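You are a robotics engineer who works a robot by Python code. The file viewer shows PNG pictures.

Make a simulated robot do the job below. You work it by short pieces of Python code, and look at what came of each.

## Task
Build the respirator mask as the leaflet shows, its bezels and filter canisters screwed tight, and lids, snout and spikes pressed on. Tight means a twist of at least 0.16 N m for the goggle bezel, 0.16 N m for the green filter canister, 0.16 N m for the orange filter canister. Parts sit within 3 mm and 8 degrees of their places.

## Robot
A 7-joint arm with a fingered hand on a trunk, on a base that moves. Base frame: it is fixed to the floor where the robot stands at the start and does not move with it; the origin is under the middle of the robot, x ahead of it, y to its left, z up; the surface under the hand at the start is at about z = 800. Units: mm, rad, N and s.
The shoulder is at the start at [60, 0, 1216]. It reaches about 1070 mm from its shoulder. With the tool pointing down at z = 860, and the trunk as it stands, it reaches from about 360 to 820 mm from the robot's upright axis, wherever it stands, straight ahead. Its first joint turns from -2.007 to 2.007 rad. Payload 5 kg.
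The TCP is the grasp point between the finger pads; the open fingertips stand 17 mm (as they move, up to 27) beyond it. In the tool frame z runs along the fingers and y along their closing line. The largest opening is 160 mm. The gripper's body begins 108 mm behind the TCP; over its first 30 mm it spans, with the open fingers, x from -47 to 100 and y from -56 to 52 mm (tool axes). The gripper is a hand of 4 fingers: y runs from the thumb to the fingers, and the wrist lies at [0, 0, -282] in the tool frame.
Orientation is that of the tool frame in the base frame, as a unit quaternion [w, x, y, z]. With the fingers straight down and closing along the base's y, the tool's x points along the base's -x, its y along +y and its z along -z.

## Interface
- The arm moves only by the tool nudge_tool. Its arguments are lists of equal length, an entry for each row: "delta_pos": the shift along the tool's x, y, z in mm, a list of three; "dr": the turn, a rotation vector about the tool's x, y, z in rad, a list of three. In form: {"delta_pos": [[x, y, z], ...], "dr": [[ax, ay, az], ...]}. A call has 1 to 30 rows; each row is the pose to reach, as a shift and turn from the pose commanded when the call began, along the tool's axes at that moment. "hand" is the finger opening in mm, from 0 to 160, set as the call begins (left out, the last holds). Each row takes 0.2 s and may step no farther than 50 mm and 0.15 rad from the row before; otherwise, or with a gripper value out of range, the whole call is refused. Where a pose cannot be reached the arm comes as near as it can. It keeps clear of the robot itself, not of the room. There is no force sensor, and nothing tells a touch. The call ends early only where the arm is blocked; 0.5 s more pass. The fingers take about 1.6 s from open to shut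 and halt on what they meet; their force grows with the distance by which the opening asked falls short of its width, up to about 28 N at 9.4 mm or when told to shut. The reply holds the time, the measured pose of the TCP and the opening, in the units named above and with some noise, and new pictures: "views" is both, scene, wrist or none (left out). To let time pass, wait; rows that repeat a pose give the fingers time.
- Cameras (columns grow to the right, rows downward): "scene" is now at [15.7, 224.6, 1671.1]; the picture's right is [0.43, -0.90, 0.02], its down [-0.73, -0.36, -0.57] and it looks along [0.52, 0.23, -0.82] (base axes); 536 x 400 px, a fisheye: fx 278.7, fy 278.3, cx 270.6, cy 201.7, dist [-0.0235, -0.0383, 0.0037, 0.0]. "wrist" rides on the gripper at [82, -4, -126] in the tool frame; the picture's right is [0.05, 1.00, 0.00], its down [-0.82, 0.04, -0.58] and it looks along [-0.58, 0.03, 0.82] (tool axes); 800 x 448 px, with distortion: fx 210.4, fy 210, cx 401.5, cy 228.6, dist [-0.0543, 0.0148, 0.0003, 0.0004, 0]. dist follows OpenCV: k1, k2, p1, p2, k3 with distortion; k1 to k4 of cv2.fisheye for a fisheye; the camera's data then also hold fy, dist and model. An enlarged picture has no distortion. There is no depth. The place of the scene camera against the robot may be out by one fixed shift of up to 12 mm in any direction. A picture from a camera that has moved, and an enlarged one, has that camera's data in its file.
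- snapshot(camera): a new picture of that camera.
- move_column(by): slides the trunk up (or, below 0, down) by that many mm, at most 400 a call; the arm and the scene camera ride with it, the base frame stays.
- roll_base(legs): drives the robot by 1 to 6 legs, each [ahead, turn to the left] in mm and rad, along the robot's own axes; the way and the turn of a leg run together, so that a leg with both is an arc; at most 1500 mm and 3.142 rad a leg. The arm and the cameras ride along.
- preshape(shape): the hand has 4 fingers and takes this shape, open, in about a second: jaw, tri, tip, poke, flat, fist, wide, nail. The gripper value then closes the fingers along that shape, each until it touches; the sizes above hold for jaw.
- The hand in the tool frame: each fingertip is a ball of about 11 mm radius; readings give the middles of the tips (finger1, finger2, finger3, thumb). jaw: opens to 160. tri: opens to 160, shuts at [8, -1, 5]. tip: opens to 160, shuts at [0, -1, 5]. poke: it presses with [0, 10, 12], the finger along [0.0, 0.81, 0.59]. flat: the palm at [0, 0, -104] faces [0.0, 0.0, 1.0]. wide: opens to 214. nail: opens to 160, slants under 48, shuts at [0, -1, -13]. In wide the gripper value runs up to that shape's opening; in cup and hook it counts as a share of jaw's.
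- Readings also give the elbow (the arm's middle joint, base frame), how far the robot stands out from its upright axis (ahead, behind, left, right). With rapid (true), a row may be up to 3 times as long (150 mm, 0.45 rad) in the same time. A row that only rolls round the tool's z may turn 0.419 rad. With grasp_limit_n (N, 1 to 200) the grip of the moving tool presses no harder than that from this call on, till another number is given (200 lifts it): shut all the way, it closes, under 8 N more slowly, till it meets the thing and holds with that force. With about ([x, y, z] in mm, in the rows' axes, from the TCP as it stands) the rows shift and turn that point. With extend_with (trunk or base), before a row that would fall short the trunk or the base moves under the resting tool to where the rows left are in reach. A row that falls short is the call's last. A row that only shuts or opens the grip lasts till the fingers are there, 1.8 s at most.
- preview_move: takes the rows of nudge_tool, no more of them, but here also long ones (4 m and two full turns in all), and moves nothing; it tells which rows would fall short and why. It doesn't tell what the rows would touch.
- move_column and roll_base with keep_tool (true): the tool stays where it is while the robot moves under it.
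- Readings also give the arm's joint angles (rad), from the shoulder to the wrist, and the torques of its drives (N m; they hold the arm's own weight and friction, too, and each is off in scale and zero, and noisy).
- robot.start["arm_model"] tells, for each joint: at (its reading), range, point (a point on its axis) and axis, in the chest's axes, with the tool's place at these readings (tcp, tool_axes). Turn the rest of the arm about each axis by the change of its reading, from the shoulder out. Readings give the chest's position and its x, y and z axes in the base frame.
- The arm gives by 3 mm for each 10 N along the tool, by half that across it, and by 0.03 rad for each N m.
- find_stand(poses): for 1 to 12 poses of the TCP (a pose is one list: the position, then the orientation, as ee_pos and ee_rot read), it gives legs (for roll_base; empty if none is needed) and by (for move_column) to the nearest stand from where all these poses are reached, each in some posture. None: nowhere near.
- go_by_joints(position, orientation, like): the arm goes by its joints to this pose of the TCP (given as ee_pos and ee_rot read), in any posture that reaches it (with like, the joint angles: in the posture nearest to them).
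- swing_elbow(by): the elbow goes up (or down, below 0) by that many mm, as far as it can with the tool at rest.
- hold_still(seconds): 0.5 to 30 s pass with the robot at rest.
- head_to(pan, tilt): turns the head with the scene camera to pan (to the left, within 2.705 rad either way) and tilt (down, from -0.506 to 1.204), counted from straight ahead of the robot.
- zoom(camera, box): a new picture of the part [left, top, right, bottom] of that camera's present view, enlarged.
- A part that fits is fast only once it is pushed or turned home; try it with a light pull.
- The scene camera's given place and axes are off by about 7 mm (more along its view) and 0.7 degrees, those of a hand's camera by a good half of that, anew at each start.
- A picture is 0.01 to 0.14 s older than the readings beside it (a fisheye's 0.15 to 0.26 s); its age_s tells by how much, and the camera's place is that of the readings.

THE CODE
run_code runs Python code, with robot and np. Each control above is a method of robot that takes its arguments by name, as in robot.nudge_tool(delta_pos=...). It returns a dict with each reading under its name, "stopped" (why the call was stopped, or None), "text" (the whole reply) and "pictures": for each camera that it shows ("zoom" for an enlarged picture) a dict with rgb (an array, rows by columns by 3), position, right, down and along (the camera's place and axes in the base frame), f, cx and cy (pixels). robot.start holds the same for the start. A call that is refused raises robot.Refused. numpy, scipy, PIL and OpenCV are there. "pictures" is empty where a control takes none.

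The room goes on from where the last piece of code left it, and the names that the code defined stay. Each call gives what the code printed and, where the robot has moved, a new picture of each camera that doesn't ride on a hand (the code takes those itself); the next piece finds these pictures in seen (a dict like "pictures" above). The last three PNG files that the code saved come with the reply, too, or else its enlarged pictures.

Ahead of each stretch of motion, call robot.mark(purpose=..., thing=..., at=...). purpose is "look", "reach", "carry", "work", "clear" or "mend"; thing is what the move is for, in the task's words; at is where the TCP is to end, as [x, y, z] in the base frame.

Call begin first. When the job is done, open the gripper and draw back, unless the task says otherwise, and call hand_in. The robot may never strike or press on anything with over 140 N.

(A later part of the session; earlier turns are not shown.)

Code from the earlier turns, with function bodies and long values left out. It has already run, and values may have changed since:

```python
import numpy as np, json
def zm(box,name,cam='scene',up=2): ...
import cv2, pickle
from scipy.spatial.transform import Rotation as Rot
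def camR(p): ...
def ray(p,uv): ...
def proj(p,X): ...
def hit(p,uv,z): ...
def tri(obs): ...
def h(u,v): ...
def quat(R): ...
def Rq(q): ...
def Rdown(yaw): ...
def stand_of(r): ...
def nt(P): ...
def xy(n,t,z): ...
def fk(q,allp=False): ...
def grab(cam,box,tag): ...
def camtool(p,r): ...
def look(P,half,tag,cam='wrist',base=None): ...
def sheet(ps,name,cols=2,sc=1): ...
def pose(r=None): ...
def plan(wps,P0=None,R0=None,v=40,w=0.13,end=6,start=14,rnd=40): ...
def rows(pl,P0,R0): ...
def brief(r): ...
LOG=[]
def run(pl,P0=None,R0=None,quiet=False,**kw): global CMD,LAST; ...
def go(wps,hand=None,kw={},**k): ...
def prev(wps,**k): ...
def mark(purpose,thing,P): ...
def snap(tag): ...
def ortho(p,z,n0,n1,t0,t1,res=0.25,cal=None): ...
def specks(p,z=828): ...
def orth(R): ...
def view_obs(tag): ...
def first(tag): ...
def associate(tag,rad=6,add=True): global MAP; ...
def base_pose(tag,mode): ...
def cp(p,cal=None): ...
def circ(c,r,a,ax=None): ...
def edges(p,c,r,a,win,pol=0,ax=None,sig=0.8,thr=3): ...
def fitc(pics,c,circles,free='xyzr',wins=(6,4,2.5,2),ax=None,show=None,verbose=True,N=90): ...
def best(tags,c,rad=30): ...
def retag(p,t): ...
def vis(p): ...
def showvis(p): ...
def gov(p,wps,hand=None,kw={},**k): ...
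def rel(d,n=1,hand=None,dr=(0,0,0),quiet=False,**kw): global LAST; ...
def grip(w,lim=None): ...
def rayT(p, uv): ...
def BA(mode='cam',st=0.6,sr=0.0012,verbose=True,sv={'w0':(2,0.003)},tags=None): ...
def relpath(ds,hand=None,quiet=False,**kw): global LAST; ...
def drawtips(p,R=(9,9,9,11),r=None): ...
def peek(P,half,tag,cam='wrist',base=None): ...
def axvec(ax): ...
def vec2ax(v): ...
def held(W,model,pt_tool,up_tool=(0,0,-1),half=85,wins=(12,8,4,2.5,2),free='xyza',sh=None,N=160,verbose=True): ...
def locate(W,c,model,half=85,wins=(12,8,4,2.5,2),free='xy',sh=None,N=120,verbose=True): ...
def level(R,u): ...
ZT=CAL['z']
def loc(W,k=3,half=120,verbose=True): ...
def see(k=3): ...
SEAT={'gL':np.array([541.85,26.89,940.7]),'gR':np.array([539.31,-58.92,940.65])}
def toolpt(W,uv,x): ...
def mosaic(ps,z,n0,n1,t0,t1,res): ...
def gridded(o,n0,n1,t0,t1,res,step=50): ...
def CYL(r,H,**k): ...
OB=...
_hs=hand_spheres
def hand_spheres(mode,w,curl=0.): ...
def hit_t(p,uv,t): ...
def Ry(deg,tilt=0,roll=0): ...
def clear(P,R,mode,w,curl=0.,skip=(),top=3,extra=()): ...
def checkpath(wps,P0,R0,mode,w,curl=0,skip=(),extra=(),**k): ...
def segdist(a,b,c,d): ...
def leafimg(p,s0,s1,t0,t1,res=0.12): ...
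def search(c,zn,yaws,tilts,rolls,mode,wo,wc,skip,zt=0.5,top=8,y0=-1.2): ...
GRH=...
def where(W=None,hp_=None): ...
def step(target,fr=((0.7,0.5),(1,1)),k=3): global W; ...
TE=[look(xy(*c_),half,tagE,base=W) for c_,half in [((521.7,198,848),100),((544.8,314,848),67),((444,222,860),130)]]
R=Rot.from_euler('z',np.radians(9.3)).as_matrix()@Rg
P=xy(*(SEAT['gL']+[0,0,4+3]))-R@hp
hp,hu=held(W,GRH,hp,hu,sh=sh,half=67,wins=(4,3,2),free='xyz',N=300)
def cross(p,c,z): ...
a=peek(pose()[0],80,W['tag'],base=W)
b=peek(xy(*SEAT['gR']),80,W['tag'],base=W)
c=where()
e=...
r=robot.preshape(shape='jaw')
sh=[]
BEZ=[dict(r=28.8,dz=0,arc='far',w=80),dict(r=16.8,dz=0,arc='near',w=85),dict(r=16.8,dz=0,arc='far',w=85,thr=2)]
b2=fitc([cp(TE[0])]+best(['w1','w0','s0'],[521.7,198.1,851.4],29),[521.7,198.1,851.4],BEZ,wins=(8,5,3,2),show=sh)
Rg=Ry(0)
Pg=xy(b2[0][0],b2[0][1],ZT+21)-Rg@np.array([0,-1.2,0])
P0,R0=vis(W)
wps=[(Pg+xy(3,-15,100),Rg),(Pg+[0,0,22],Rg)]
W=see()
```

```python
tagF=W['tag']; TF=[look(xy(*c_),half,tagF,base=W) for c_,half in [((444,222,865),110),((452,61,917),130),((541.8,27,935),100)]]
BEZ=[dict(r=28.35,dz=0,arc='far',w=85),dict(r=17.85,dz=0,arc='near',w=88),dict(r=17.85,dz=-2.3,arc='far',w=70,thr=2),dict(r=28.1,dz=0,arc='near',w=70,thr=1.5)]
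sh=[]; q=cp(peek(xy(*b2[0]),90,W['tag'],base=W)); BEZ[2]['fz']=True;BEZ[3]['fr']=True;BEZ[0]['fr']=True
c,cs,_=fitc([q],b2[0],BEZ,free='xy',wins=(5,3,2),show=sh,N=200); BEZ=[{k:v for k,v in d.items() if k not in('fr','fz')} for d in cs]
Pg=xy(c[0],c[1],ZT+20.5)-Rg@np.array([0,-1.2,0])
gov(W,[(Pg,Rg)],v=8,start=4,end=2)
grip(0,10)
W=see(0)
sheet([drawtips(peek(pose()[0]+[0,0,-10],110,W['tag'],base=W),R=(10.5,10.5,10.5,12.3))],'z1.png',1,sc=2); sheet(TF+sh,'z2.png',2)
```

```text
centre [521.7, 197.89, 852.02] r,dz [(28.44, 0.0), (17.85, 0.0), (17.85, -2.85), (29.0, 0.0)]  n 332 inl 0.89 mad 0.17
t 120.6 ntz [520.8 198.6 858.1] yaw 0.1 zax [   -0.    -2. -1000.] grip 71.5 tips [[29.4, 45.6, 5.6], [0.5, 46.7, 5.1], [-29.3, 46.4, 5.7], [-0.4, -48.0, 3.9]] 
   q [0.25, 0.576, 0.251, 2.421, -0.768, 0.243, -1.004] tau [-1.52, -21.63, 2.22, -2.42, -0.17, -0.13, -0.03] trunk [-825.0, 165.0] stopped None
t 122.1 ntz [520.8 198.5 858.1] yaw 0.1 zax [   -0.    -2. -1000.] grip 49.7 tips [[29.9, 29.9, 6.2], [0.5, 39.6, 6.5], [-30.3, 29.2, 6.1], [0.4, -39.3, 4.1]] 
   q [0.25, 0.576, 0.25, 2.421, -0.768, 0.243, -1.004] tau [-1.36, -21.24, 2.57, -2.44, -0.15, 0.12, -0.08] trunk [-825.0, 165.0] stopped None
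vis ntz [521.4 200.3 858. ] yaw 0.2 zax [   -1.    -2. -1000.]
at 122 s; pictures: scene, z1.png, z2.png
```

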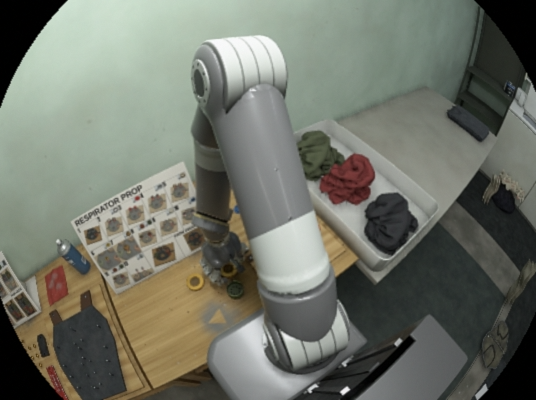

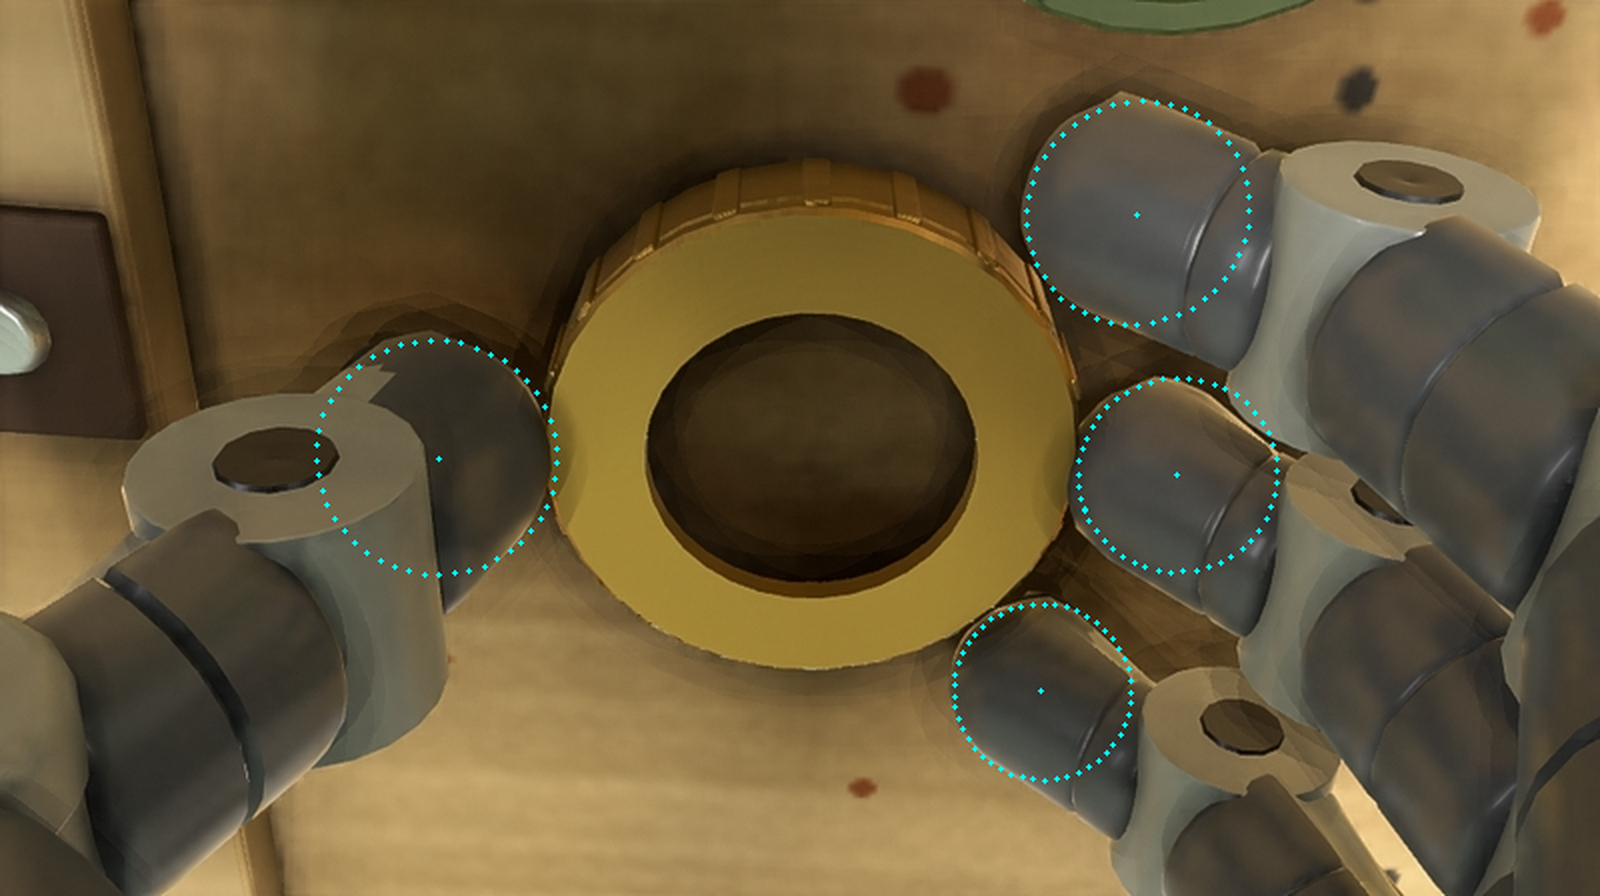

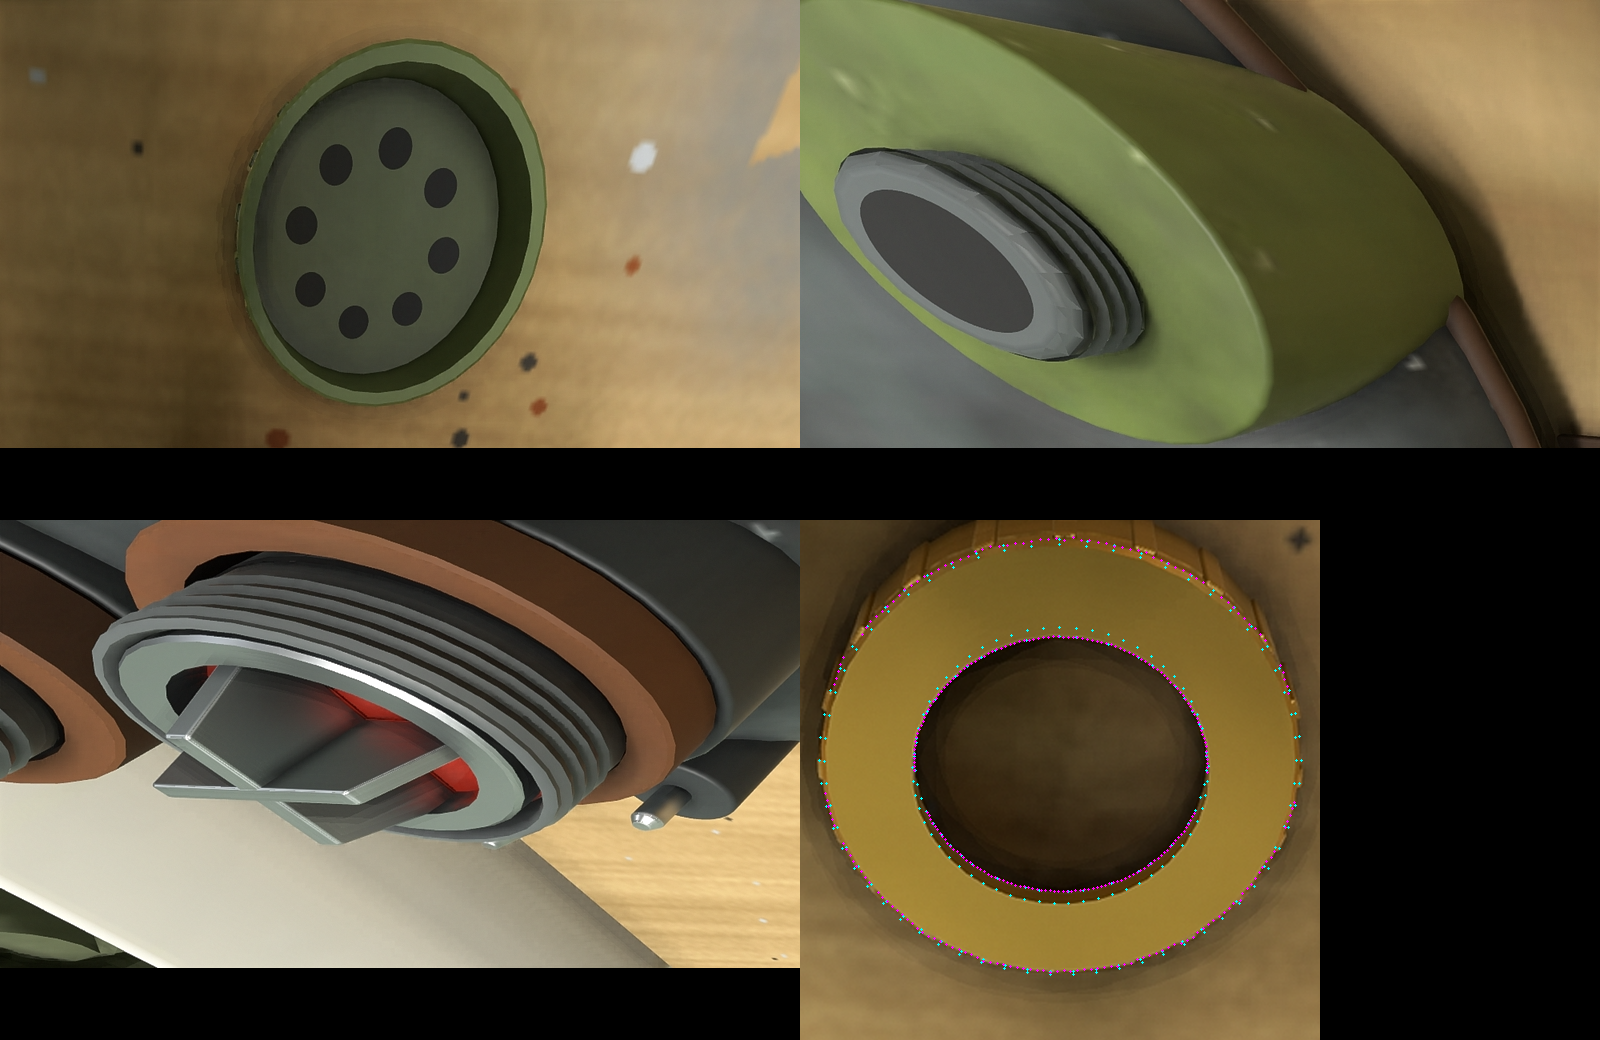

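```python
OB.pop('bez2')
sh=[]
hp,hu=held(W,BEZ,[0,0,6],sh=sh,half=90,wins=(14,8,5,3,2),free='xyz',N=200)
R=Ry(0); P=xy(*(SEAT['gR']+[0,0,13.4+10]))-R@hp
mark('carry','goggle bezel',P-[0,0,19])
P0,R0=vis(W)
wps=[(P0+[0,0,8],None),(xy(524,185,985),R),(P+xy(-2,45,26),R),(P,R)]
ex=[('part',hp+[20*np.cos(a),20*np.sin(a),5],9) for a in np.linspace(0,6.28,8)]
checkpath(wps,P0,R0,'jaw',55,skip=('table',),extra=ex)
gov(W,wps,v=40,start=6,end=3)
W=see()
hp,hu=held(W,BEZ,hp,hu,sh=sh,half=90,wins=(8,5,3,2),free='xyza',N=200)
sheet([peek(pose()[0]+[0,0,-15],100,W['tag'],base=W)],'z1.png',1,sc=2); sheet(sh,'z2.png',2)
```

```text
centre [521.37, 200.33, 851.56] r,dz [(28.44, 0.0), (17.85, 0.0), (17.85, -2.85), (29.0, 0.0)]  n 329 inl 0.92 mad 0.19
   in tool [0.04, 0.0, 6.46] up [-0.0, 0.0, -1.0]
13 rows; least: [(12, [539.0, -59.0, 971.0], ('part/gR', 2.0)), (11, [539.0, -54.0, 973.0], ('part/gR', 4.9)), (10, [539.0, -45.0, 979.0], ('part/gR', 10.2))]
t 125.8 ntz [535.1 -60.4 971.1] yaw -0.5 zax [    7.     5. -1000.] grip 4.0 tips [[30.1, 7.3, 5.6], [-0.4, 13.6, 6.0], [-30.2, 7.3, 6.3], [0.1, -16.2, 4.2]] 
   q [1.084, 0.468, 0.52, 2.124, -0.565, 0.74, -2.089] tau [-1.49, -22.55, 4.0, -6.62, -0.15, -0.09, -0.01] trunk [-825.0, 165.0] stopped None
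loc 35 specks, good 35 shift [ 0.8 -1.2  0.5] [ 0.8 -1.5  0.8] sd [0.1, 0.04, 0.07]
vis ntz [536.2 -60.5 970.4] yaw -0.3 zax [    4.     4. -1000.]
centre [537.38, -59.35, 962.0] r,dz [(28.44, 0.0), (17.85, 0.0), (17.85, -2.85), (29.0, 0.0)] tilt deg [-3.9  0.2] n 67 inl 0.55 mad 0.73
   in tool [-1.16, 1.14, 8.45] up [0.065, 0.007, -0.998]
at 126 s; pictures: scene, z1.png, z2.png
```

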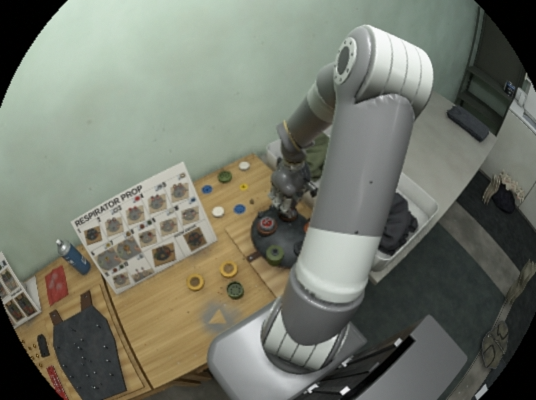

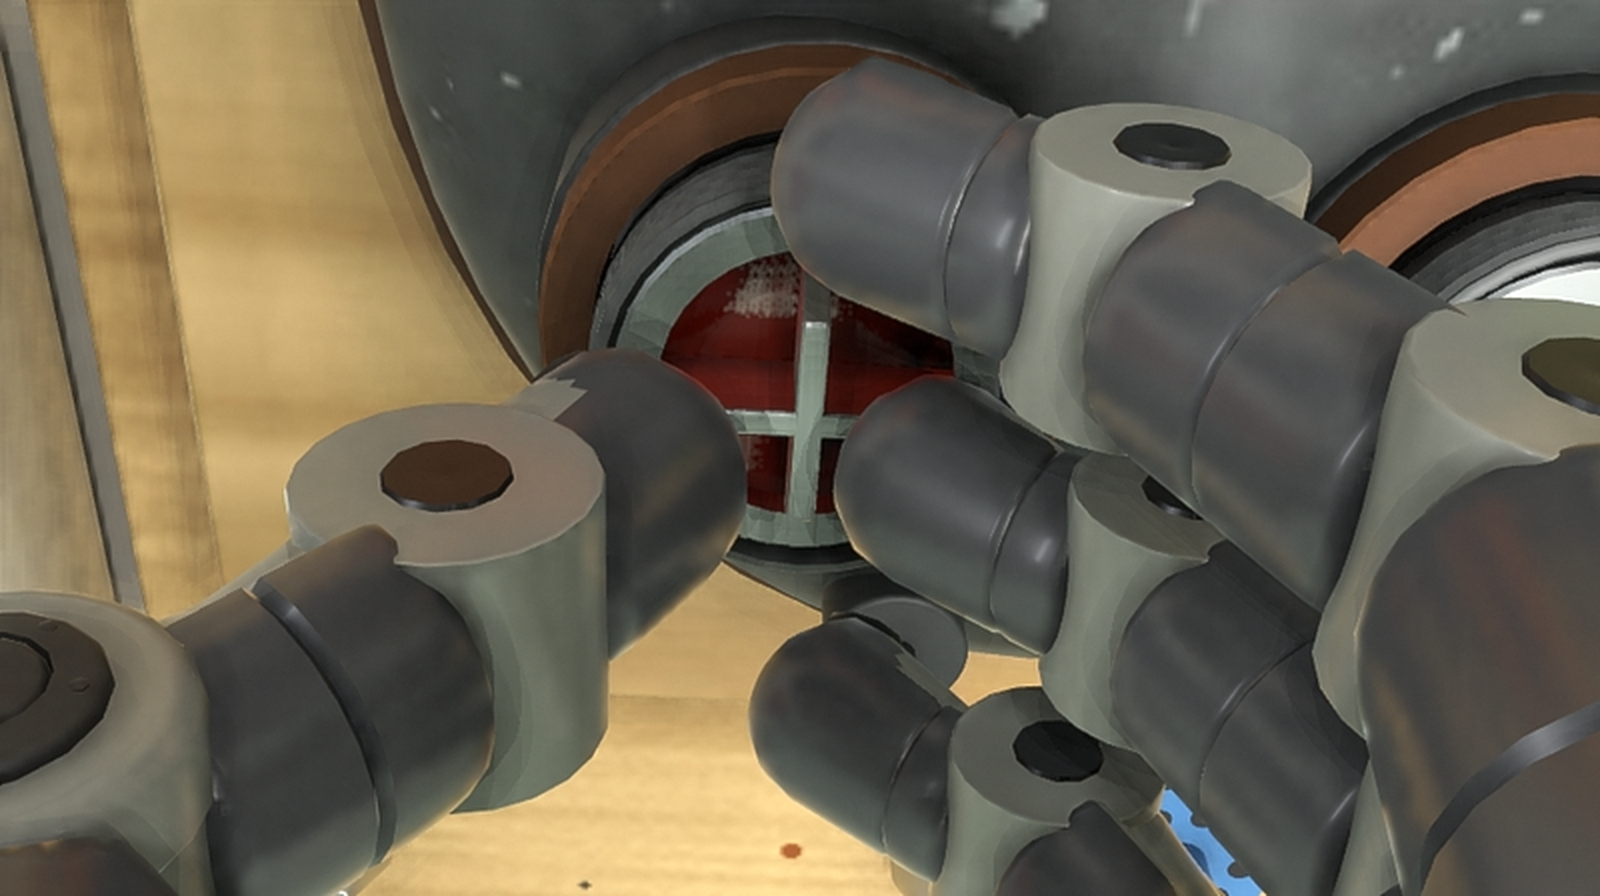

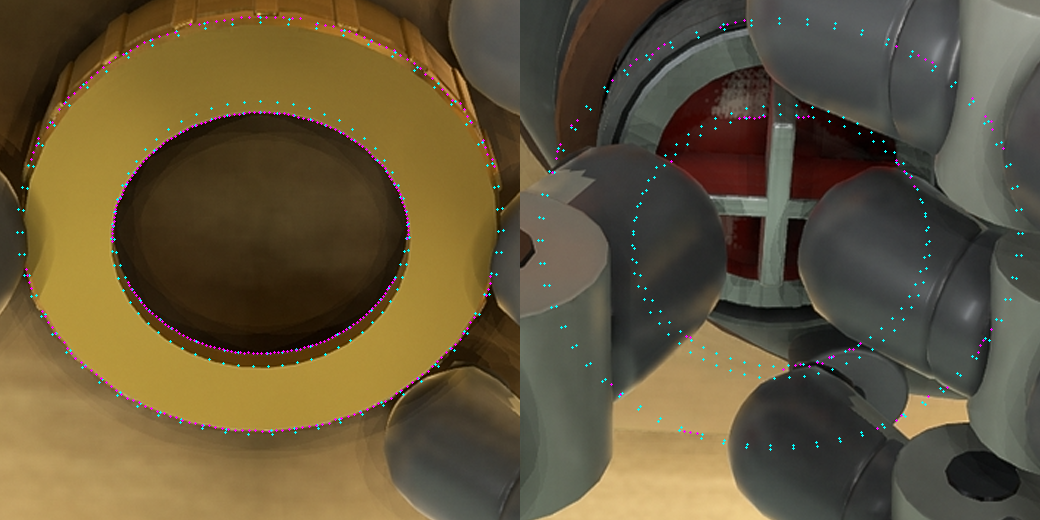

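```python
r1=robot.snapshot(camera='scene'); r2=robot.snapshot(camera='wrist')
from PIL import Image
Image.fromarray(r1['pictures']['scene']['rgb']).resize((1608,1200),Image.LANCZOS).save('a_scene.png')
Image.fromarray(r2['pictures']['wrist']['rgb']).resize((1600,896),Image.LANCZOS).save('a_wrist.png')
print(r2['text'])
import inspect
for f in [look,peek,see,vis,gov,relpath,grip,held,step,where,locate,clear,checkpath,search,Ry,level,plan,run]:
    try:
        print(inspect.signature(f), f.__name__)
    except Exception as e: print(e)
```

```text
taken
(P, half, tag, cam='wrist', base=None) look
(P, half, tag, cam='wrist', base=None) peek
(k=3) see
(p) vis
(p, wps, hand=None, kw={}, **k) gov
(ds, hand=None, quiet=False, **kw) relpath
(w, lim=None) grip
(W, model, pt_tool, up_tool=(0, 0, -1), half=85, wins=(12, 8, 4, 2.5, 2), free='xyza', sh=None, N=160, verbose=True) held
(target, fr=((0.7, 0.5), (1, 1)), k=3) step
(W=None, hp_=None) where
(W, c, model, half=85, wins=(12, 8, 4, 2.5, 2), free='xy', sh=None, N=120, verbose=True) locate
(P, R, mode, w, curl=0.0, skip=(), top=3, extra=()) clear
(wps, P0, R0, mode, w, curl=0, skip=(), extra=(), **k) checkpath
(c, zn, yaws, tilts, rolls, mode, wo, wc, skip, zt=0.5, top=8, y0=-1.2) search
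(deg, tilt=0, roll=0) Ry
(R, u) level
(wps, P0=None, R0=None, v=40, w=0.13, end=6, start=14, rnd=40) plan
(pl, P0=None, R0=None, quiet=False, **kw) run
at 126 s; pictures: a_scene.png, a_wrist.png
```

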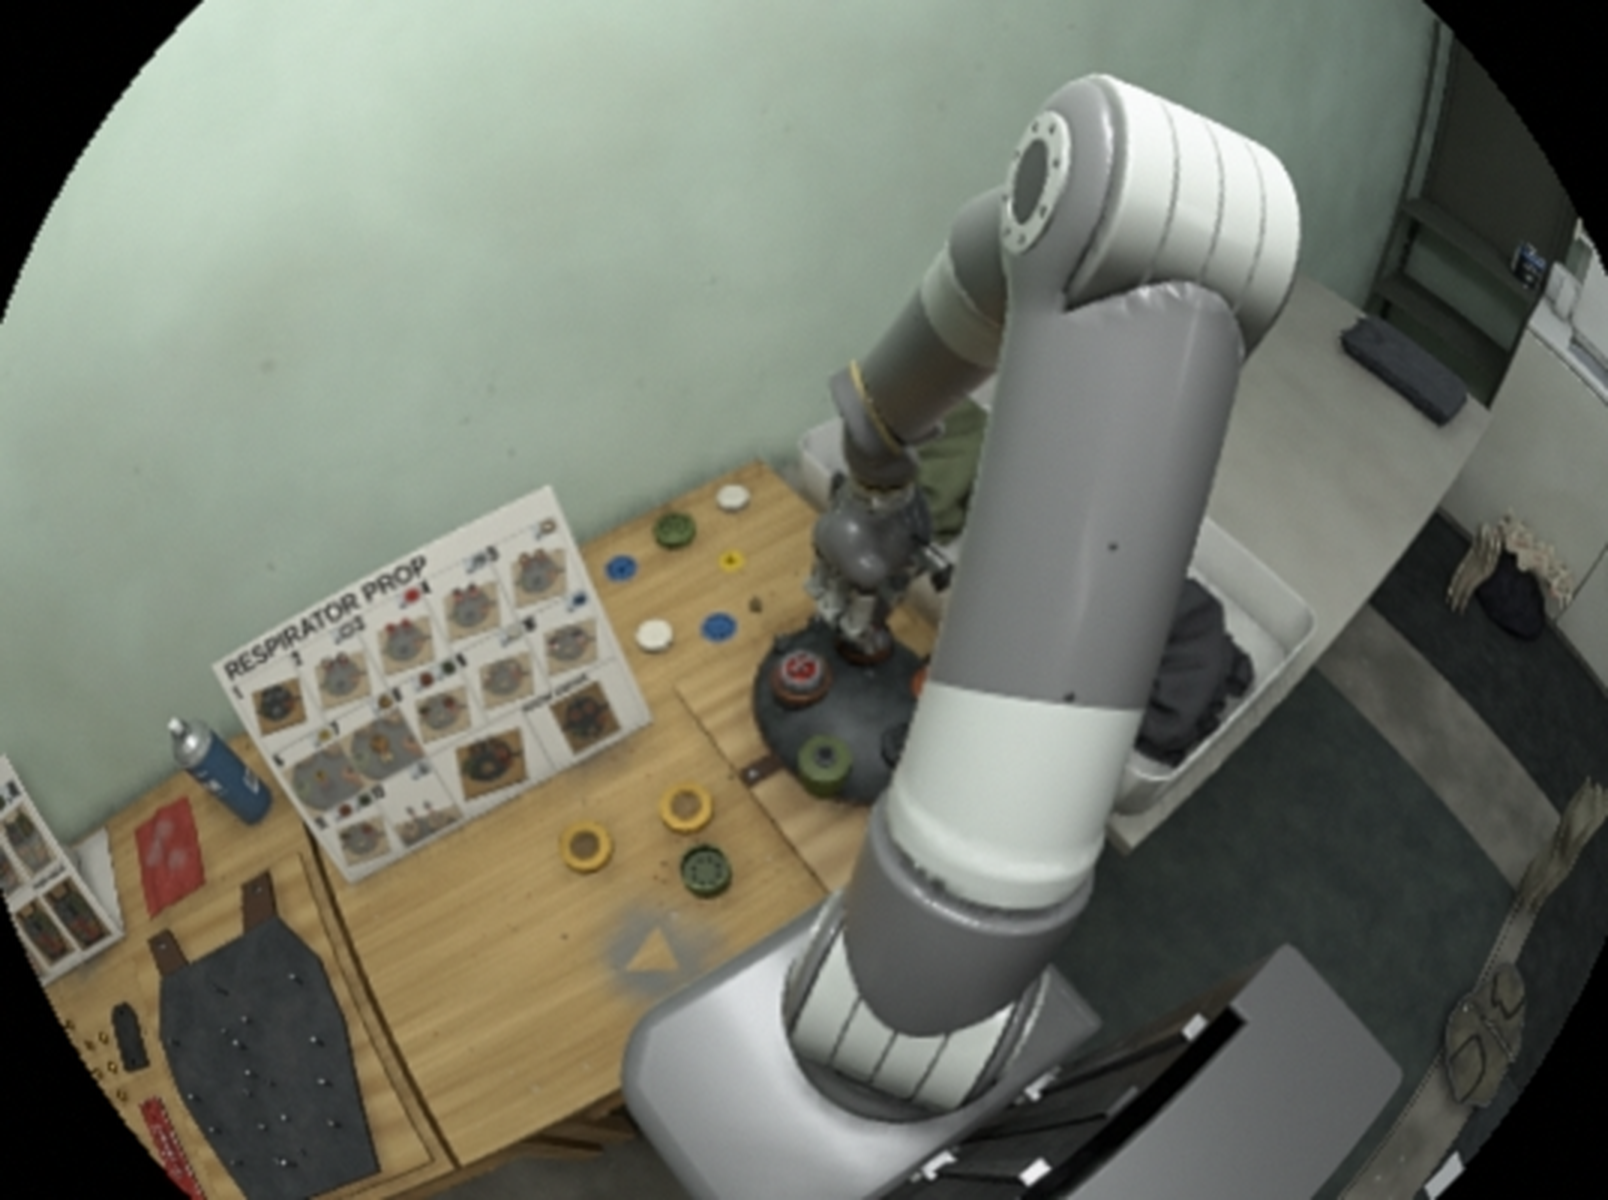

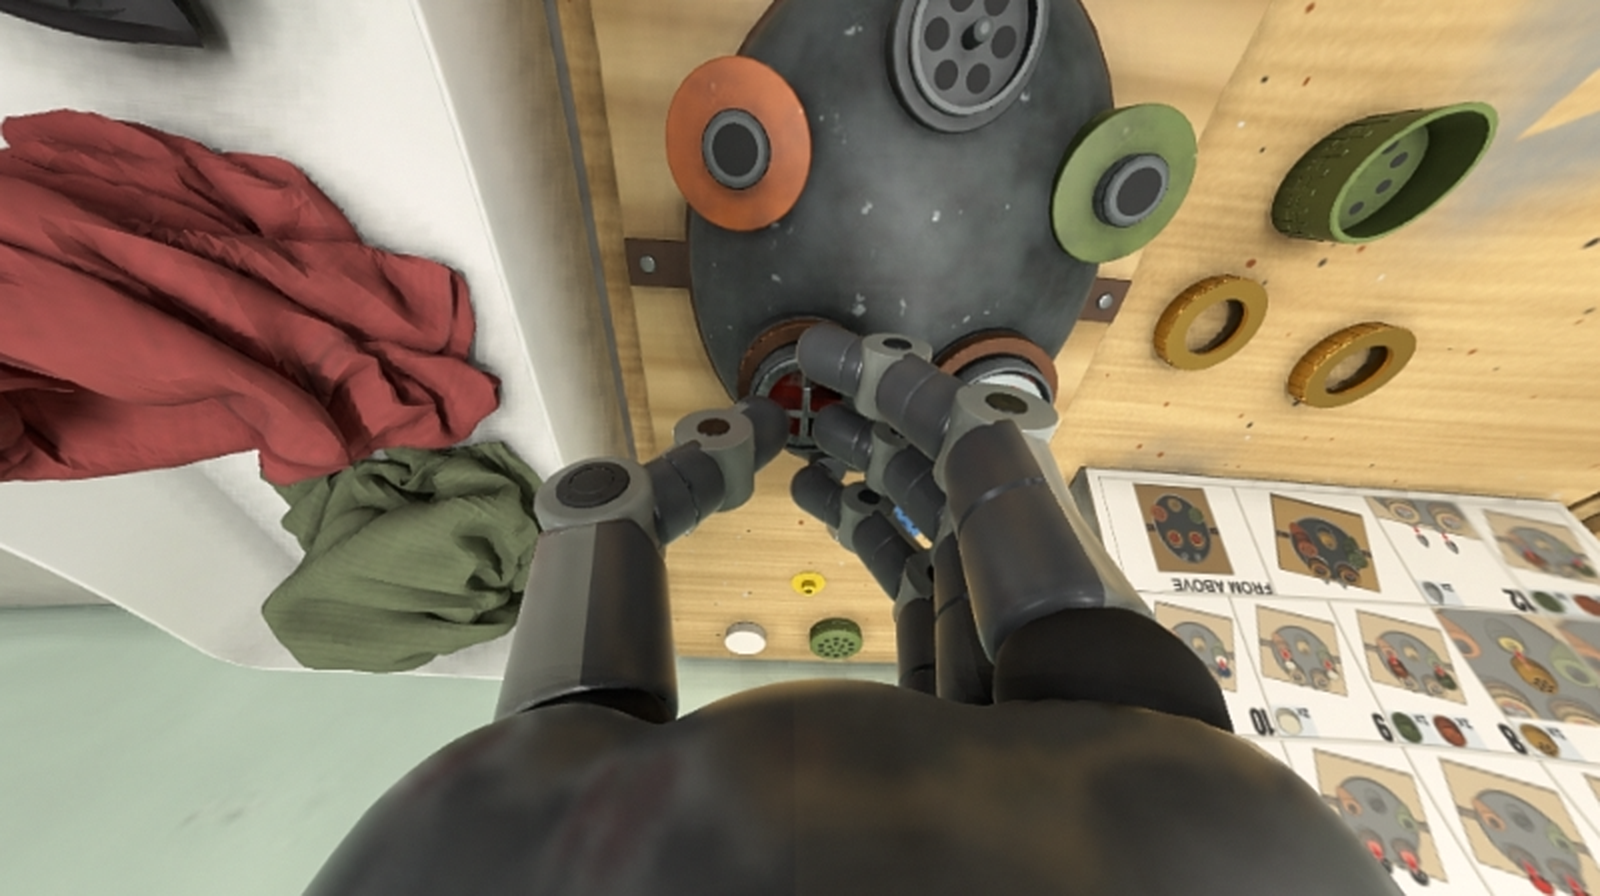

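```python
W=see()
a=peek(xy(521.7,198,ZT+7),45,'b2w',base=W) if False else None
import inspect
print(BEZ, OB)
```

```text
loc 35 specks, good 35 shift [ 0.8 -1.2  0.5] [ 0.8 -1.5  0.8] sd [0.1, 0.04, 0.07]
vis ntz [536.2 -60.5 970.4] yaw -0.3 zax [    4.     4. -1000.]
[{'r': np.float64(28.444804401738523), 'dz': 0, 'arc': 'far', 'w': 85}, {'r': 17.85, 'dz': 0, 'arc': 'near', 'w': 88}, {'r': 17.85, 'dz': np.float64(-2.8468268869470594), 'arc': 'far', 'w': 70, 'thr': 2}, {'r': np.float64(29.003198286500737), 'dz': 0, 'arc': 'near', 'w': 70, 'thr': 1.5}] {'white1': [883.4, -107.6, 22.3, np.float64(851.5825332189814)], 'white2': [np.float64(740.4770988273289), np.float64(104.92273288796856), 22.3, np.float64(851.5825332189814)], 'glid': [880, -8.8, 29, np.float64(856.5825332189814)], 'olid': [905, 372, 29, np.float64(856.5825332189814)], 'bez1': [544.8, 313.8, 29.3, np.float64(851.5825332189814)], 'valve': [792, -43, 16.5, np.float64(840.5825332189814)], 'valveh': [792, -43, 6.5, np.float64(849.5825332189814)], 'blue1': [871, 83, 22.5, np.float64(841.5825332189814)], 'blue1h': [871, 83, 7, np.float64(850.5825332189814)], 'blue2': [708, 31, 22.5, np.float64(841.5825332189814)], 'blue2h': [708, 31, 7, np.float64(850.5825332189814)], 'sp1': [706, -25, 8.5, np.float64(864.5825332189814)], 'sp2': [704, -148, 8.5, np.float64(864.5825332189814)], 'gcan': [444, 222, 26, np.float64(873.5825332189814)], 'ocan': [892, 153, 26, np.float64(873.5825332189814)], 'snout': [893, 235, 24, np.float64(870.5825332189814)], 'gL': [541.85, 26.9, 25, 948], 'gR': [539.3, -58.9, 25, 948], 'gLb': [541.85, 26.9, 32.5, 927.3], 'gRb': [539.3, -58.9, 32.5, 927.4], 'gboss': [452, 61.5, 26, 914], 'oboss': [447.7, -88, 26, 914], 'gnip': [452, 61.5, 11, 921.5], 'onip': [447.7, -88, 11, 921.5], 'sboss': [414.5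, -12.4, 25, 916], 'sseat': [414.5, -12.4, 19, 930], 'pL': [604.6, 7.3, 10.5, 902], 'pR': [603, -39, 10.5, 902], 'pLp': [604.6, 7.3, 2.5, 911.5], 'pRp': [603, -39, 2.5, 911.5]}
at 126 s; pictures: 471_zoom.png, 472_zoom.png, 473_zoom.png
```

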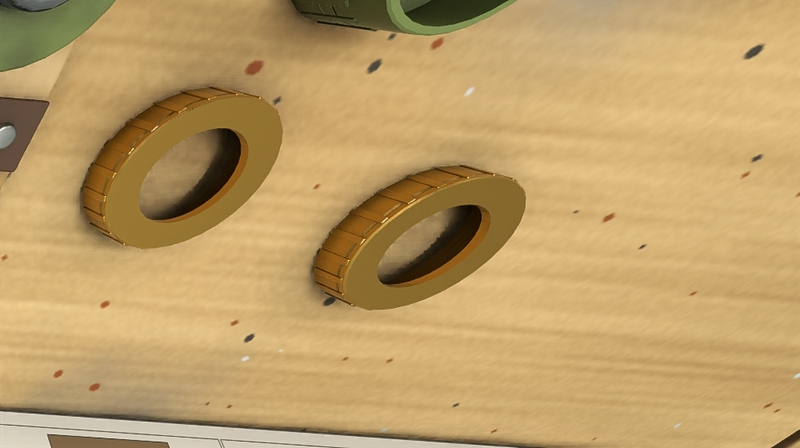

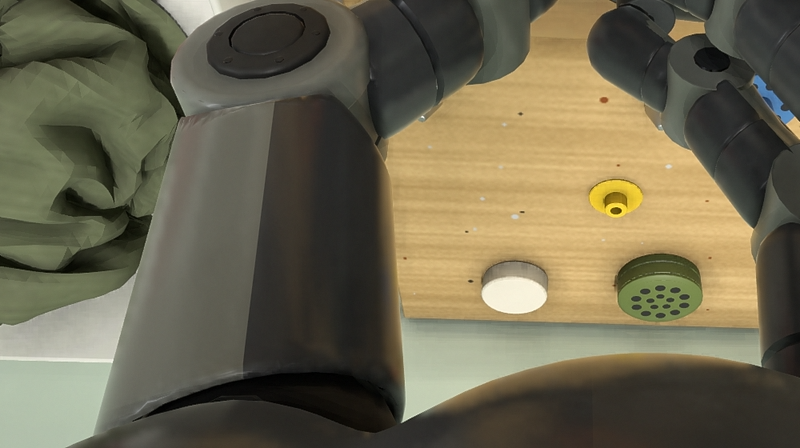

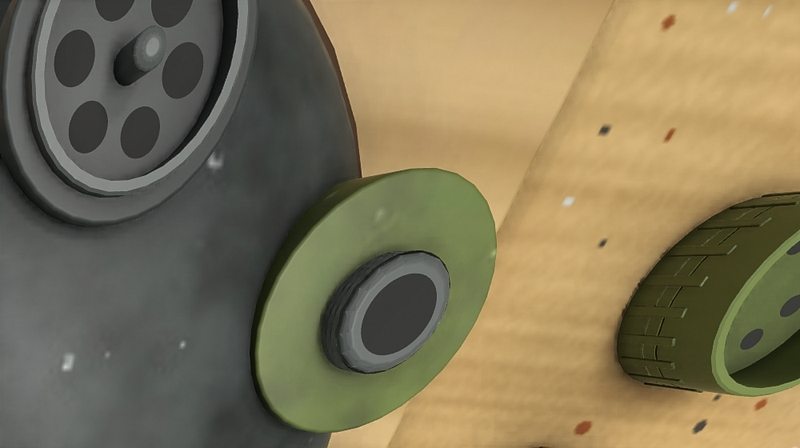

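```python
c=locate(W,(521.7,198,ZT+13.4),BEZ,half=50,sh='b2.png')
print(c)
c1=locate(W,(544.68,313.74,ZT+13.4),BEZ,half=50,sh='b1.png')
print(c1)
for r in LOG[-6:]:
    print(r['text'][:900]);print()
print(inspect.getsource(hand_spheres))
```

```text
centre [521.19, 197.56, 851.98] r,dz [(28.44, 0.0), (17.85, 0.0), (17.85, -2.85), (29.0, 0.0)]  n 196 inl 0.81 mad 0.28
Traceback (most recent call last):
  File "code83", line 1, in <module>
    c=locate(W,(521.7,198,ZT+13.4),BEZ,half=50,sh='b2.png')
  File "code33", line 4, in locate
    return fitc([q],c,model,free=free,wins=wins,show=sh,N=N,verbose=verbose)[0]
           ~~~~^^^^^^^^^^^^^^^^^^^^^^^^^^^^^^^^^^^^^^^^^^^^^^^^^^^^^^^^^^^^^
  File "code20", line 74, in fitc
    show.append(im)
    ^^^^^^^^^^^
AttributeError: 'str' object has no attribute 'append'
at 126 s; pictures: 474_zoom.png
```

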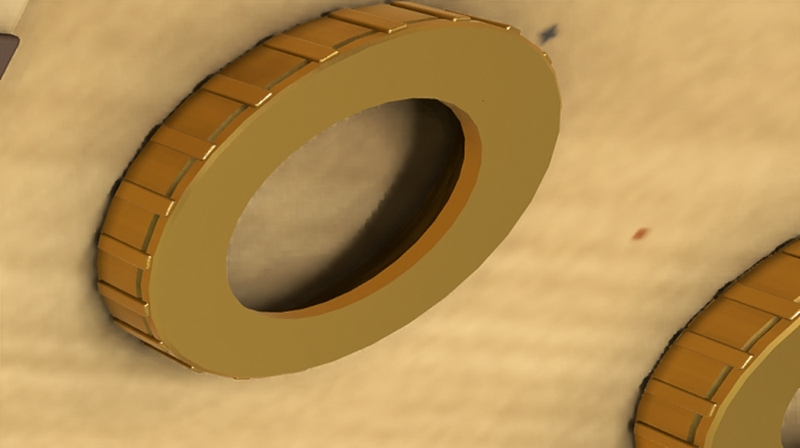

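```python
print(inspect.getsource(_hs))
for i,r in enumerate(LOG):
    if 'shape' in r:
        f=np.array(r['fingertips'])
        print(i,r['t'],r['shape'],r['grip_width'],nt(np.array(r['ee_pos'])).round(1).tolist(),f[1].tolist(),f[3].tolist(),f[0].tolist(),r['joint_torques'][1],r['joint_torques'][6])
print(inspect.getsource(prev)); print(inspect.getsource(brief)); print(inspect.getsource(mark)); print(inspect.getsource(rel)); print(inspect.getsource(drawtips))
```

```text
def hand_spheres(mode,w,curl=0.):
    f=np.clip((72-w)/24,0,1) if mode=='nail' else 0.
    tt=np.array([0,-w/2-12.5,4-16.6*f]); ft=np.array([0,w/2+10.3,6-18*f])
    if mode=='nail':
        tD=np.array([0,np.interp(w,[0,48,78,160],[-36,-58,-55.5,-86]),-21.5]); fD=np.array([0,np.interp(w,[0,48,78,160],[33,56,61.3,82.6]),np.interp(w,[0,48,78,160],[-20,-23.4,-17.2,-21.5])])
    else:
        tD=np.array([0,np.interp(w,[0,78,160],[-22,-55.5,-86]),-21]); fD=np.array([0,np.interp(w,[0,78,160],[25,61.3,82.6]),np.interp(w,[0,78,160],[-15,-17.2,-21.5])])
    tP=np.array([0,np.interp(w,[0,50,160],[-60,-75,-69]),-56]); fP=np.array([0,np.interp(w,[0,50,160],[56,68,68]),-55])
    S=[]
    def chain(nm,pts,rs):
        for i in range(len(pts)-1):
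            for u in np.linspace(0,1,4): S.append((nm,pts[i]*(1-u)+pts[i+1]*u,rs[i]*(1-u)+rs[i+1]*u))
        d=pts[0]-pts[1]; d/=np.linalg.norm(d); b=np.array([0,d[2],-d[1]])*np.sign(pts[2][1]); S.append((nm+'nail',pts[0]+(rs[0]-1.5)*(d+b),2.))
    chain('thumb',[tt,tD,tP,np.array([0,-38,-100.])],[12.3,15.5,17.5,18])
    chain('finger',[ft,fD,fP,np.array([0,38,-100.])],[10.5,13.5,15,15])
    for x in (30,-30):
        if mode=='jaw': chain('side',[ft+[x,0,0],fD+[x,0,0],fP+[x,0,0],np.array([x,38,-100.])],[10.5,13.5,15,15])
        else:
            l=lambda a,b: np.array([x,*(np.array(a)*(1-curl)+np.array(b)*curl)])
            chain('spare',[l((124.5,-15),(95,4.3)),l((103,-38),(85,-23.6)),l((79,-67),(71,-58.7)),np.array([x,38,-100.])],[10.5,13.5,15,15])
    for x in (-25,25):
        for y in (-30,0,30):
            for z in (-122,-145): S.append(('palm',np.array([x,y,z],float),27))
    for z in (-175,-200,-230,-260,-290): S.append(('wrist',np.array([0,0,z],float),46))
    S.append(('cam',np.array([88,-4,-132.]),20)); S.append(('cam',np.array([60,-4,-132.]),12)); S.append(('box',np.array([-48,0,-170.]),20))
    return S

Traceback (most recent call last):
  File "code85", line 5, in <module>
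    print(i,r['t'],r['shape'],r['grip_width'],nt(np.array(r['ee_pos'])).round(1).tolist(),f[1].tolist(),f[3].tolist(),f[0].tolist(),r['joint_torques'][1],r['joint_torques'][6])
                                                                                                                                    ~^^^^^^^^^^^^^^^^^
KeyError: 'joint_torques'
at 126 s; pictures: none, as the robot has not moved
```

```python
print(LOG[-1].keys())
kq=[k for k in LOG[-1] if 'torq' in k][0]
for i,r in enumerate(LOG):
    if 'shape' in r:
        f=np.array(r['fingertips'])
        print(i,r['t'],r['shape'],r['grip_width'],nt(np.array(r['ee_pos'])).round(1).tolist(),f[1].tolist(),f[3].tolist(),f[0].tolist(),r[kq][1],r[kq][6])
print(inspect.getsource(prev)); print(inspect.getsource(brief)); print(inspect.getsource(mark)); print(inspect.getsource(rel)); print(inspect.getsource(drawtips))
```

```text
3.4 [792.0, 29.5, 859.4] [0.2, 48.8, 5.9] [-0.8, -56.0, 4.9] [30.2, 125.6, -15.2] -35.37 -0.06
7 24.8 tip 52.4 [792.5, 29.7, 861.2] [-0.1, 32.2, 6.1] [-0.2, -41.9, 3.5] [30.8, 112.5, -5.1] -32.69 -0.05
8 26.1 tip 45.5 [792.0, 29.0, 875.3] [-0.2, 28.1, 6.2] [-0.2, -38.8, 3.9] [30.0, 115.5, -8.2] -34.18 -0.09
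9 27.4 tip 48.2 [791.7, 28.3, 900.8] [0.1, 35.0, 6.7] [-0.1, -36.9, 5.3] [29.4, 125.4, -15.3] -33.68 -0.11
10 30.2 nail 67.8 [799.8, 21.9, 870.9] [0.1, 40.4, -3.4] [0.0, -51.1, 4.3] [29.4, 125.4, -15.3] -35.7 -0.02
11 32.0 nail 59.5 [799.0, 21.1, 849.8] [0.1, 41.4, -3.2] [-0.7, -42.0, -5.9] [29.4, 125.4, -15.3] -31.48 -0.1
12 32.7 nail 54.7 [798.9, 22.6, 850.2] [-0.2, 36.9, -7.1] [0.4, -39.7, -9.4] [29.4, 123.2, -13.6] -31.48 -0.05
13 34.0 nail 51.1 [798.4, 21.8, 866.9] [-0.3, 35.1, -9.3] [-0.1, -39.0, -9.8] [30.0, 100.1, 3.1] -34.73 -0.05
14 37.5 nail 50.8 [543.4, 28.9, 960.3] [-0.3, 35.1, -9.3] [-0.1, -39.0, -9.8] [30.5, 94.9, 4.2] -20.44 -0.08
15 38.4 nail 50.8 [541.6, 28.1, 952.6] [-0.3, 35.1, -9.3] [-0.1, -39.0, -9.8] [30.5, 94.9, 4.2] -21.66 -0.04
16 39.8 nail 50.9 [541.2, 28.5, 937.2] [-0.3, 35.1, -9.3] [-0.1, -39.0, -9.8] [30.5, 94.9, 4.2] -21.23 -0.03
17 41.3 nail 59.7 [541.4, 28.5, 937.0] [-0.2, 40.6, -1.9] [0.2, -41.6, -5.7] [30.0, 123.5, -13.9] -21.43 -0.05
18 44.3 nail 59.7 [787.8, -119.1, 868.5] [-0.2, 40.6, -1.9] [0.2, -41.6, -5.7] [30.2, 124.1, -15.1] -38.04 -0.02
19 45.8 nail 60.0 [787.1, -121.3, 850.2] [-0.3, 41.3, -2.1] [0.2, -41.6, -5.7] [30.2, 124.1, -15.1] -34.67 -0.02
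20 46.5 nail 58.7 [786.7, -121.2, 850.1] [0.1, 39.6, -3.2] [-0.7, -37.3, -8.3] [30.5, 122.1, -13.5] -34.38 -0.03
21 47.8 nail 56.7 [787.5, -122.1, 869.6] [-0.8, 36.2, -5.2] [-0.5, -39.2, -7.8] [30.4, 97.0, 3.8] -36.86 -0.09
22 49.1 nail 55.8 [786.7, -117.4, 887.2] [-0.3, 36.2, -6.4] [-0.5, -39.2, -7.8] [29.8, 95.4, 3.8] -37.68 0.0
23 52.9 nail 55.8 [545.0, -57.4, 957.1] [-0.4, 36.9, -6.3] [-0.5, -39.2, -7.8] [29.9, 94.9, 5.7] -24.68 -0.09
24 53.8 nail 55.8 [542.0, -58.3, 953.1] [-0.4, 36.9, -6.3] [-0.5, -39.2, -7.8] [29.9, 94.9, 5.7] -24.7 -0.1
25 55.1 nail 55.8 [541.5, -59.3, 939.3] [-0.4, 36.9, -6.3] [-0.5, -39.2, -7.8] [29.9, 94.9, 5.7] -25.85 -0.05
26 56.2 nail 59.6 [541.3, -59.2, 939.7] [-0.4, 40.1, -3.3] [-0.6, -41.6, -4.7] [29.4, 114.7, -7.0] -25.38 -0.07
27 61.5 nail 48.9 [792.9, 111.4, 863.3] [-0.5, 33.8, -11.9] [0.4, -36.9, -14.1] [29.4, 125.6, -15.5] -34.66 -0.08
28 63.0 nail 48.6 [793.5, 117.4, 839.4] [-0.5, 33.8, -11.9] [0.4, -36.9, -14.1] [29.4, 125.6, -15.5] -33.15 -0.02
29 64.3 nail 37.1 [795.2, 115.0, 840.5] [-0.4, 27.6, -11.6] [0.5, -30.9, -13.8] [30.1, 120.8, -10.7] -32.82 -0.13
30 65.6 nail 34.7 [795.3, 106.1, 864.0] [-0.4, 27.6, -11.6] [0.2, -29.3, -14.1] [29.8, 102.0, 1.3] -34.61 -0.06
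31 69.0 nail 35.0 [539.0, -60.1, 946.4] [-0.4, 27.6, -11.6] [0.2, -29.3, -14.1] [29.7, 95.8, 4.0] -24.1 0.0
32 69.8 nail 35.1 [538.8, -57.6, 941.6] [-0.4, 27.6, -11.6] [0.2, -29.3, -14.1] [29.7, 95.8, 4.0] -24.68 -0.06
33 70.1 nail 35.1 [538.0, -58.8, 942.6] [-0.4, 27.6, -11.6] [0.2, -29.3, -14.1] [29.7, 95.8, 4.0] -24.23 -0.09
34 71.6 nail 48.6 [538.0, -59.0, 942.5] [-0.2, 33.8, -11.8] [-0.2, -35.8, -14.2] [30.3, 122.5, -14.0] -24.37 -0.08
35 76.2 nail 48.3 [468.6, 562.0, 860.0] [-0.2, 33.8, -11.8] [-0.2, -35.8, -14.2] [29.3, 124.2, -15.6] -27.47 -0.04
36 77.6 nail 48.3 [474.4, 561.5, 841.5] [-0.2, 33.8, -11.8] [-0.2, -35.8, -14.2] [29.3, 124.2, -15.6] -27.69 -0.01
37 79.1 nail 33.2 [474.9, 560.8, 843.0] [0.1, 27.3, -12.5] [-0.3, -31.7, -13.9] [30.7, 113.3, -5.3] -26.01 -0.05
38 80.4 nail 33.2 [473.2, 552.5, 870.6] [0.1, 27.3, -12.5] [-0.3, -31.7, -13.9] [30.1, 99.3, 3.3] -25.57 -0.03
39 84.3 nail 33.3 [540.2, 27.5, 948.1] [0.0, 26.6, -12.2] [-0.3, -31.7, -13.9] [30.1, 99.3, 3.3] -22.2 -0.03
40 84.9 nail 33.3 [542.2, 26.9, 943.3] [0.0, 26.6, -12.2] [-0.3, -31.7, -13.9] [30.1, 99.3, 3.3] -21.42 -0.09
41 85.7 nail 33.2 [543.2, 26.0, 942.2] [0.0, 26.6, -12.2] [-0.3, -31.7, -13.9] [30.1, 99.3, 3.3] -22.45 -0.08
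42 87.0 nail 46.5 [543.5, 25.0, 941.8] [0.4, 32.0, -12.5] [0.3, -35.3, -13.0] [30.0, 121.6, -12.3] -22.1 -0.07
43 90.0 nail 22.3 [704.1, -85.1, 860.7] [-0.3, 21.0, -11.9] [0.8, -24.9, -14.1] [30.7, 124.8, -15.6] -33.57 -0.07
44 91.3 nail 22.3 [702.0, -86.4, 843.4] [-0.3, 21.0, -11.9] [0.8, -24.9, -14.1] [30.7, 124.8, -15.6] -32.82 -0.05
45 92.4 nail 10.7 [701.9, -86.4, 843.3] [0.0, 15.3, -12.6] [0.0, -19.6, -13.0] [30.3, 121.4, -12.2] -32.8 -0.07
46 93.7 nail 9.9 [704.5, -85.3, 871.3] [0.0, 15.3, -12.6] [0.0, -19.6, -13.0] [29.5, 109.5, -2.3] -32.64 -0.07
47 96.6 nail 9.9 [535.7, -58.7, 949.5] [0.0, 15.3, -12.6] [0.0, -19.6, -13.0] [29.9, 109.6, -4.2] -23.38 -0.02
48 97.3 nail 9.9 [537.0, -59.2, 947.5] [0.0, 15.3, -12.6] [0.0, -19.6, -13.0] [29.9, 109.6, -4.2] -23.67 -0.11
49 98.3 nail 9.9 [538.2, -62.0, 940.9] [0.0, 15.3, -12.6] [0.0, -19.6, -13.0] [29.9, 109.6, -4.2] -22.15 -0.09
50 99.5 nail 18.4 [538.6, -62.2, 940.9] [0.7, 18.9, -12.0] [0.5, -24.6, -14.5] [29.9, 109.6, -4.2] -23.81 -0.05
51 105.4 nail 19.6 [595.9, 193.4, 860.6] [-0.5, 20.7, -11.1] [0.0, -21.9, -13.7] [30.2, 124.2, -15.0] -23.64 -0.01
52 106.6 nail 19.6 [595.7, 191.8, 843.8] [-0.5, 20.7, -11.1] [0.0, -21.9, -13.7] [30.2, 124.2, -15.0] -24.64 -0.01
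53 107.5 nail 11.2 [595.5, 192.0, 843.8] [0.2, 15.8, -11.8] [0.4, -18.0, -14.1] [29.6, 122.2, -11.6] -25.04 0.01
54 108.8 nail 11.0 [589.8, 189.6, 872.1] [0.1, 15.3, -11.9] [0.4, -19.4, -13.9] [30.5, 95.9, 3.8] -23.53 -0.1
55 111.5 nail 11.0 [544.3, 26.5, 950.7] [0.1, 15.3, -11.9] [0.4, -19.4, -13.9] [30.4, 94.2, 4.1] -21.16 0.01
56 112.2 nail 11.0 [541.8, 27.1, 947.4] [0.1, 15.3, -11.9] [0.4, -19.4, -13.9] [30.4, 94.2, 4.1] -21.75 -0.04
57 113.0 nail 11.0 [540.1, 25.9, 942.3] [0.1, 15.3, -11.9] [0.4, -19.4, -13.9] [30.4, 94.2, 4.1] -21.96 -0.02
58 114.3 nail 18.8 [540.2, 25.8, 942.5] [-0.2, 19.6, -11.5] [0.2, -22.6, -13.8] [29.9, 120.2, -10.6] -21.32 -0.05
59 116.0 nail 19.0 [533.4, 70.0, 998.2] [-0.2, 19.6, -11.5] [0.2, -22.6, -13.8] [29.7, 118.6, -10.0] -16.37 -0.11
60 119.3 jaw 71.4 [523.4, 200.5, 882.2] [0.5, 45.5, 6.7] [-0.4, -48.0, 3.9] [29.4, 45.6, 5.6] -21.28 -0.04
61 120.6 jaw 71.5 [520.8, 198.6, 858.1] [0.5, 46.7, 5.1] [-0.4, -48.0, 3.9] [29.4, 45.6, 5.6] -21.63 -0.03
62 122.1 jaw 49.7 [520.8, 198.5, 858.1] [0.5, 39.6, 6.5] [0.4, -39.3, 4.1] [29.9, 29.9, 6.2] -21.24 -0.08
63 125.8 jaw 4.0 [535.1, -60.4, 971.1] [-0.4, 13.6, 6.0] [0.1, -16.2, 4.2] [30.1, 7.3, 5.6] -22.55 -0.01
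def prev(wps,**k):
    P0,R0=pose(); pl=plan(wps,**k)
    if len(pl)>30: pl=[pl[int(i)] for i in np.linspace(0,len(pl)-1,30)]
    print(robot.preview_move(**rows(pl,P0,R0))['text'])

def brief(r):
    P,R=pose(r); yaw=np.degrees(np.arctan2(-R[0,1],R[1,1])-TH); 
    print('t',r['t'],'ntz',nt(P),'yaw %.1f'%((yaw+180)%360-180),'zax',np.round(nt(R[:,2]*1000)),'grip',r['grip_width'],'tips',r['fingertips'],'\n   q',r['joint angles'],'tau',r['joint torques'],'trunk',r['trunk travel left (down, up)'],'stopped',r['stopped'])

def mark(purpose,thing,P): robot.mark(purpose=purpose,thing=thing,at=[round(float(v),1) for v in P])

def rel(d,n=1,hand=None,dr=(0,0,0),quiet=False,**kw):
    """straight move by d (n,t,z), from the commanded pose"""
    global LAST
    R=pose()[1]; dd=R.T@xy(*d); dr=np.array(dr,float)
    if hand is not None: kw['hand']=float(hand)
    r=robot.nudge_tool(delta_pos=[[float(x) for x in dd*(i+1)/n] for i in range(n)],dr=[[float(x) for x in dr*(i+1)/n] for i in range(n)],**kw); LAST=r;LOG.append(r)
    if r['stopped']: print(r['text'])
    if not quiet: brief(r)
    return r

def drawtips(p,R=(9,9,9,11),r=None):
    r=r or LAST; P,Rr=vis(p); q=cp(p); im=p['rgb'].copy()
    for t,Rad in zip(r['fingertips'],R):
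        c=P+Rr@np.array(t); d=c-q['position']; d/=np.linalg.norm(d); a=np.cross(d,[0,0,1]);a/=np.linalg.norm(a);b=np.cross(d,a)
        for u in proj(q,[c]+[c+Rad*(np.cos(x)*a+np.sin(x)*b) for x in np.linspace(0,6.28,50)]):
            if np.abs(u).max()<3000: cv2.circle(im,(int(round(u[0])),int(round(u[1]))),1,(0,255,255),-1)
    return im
at 126 s; pictures: none, as the robot has not moved
```

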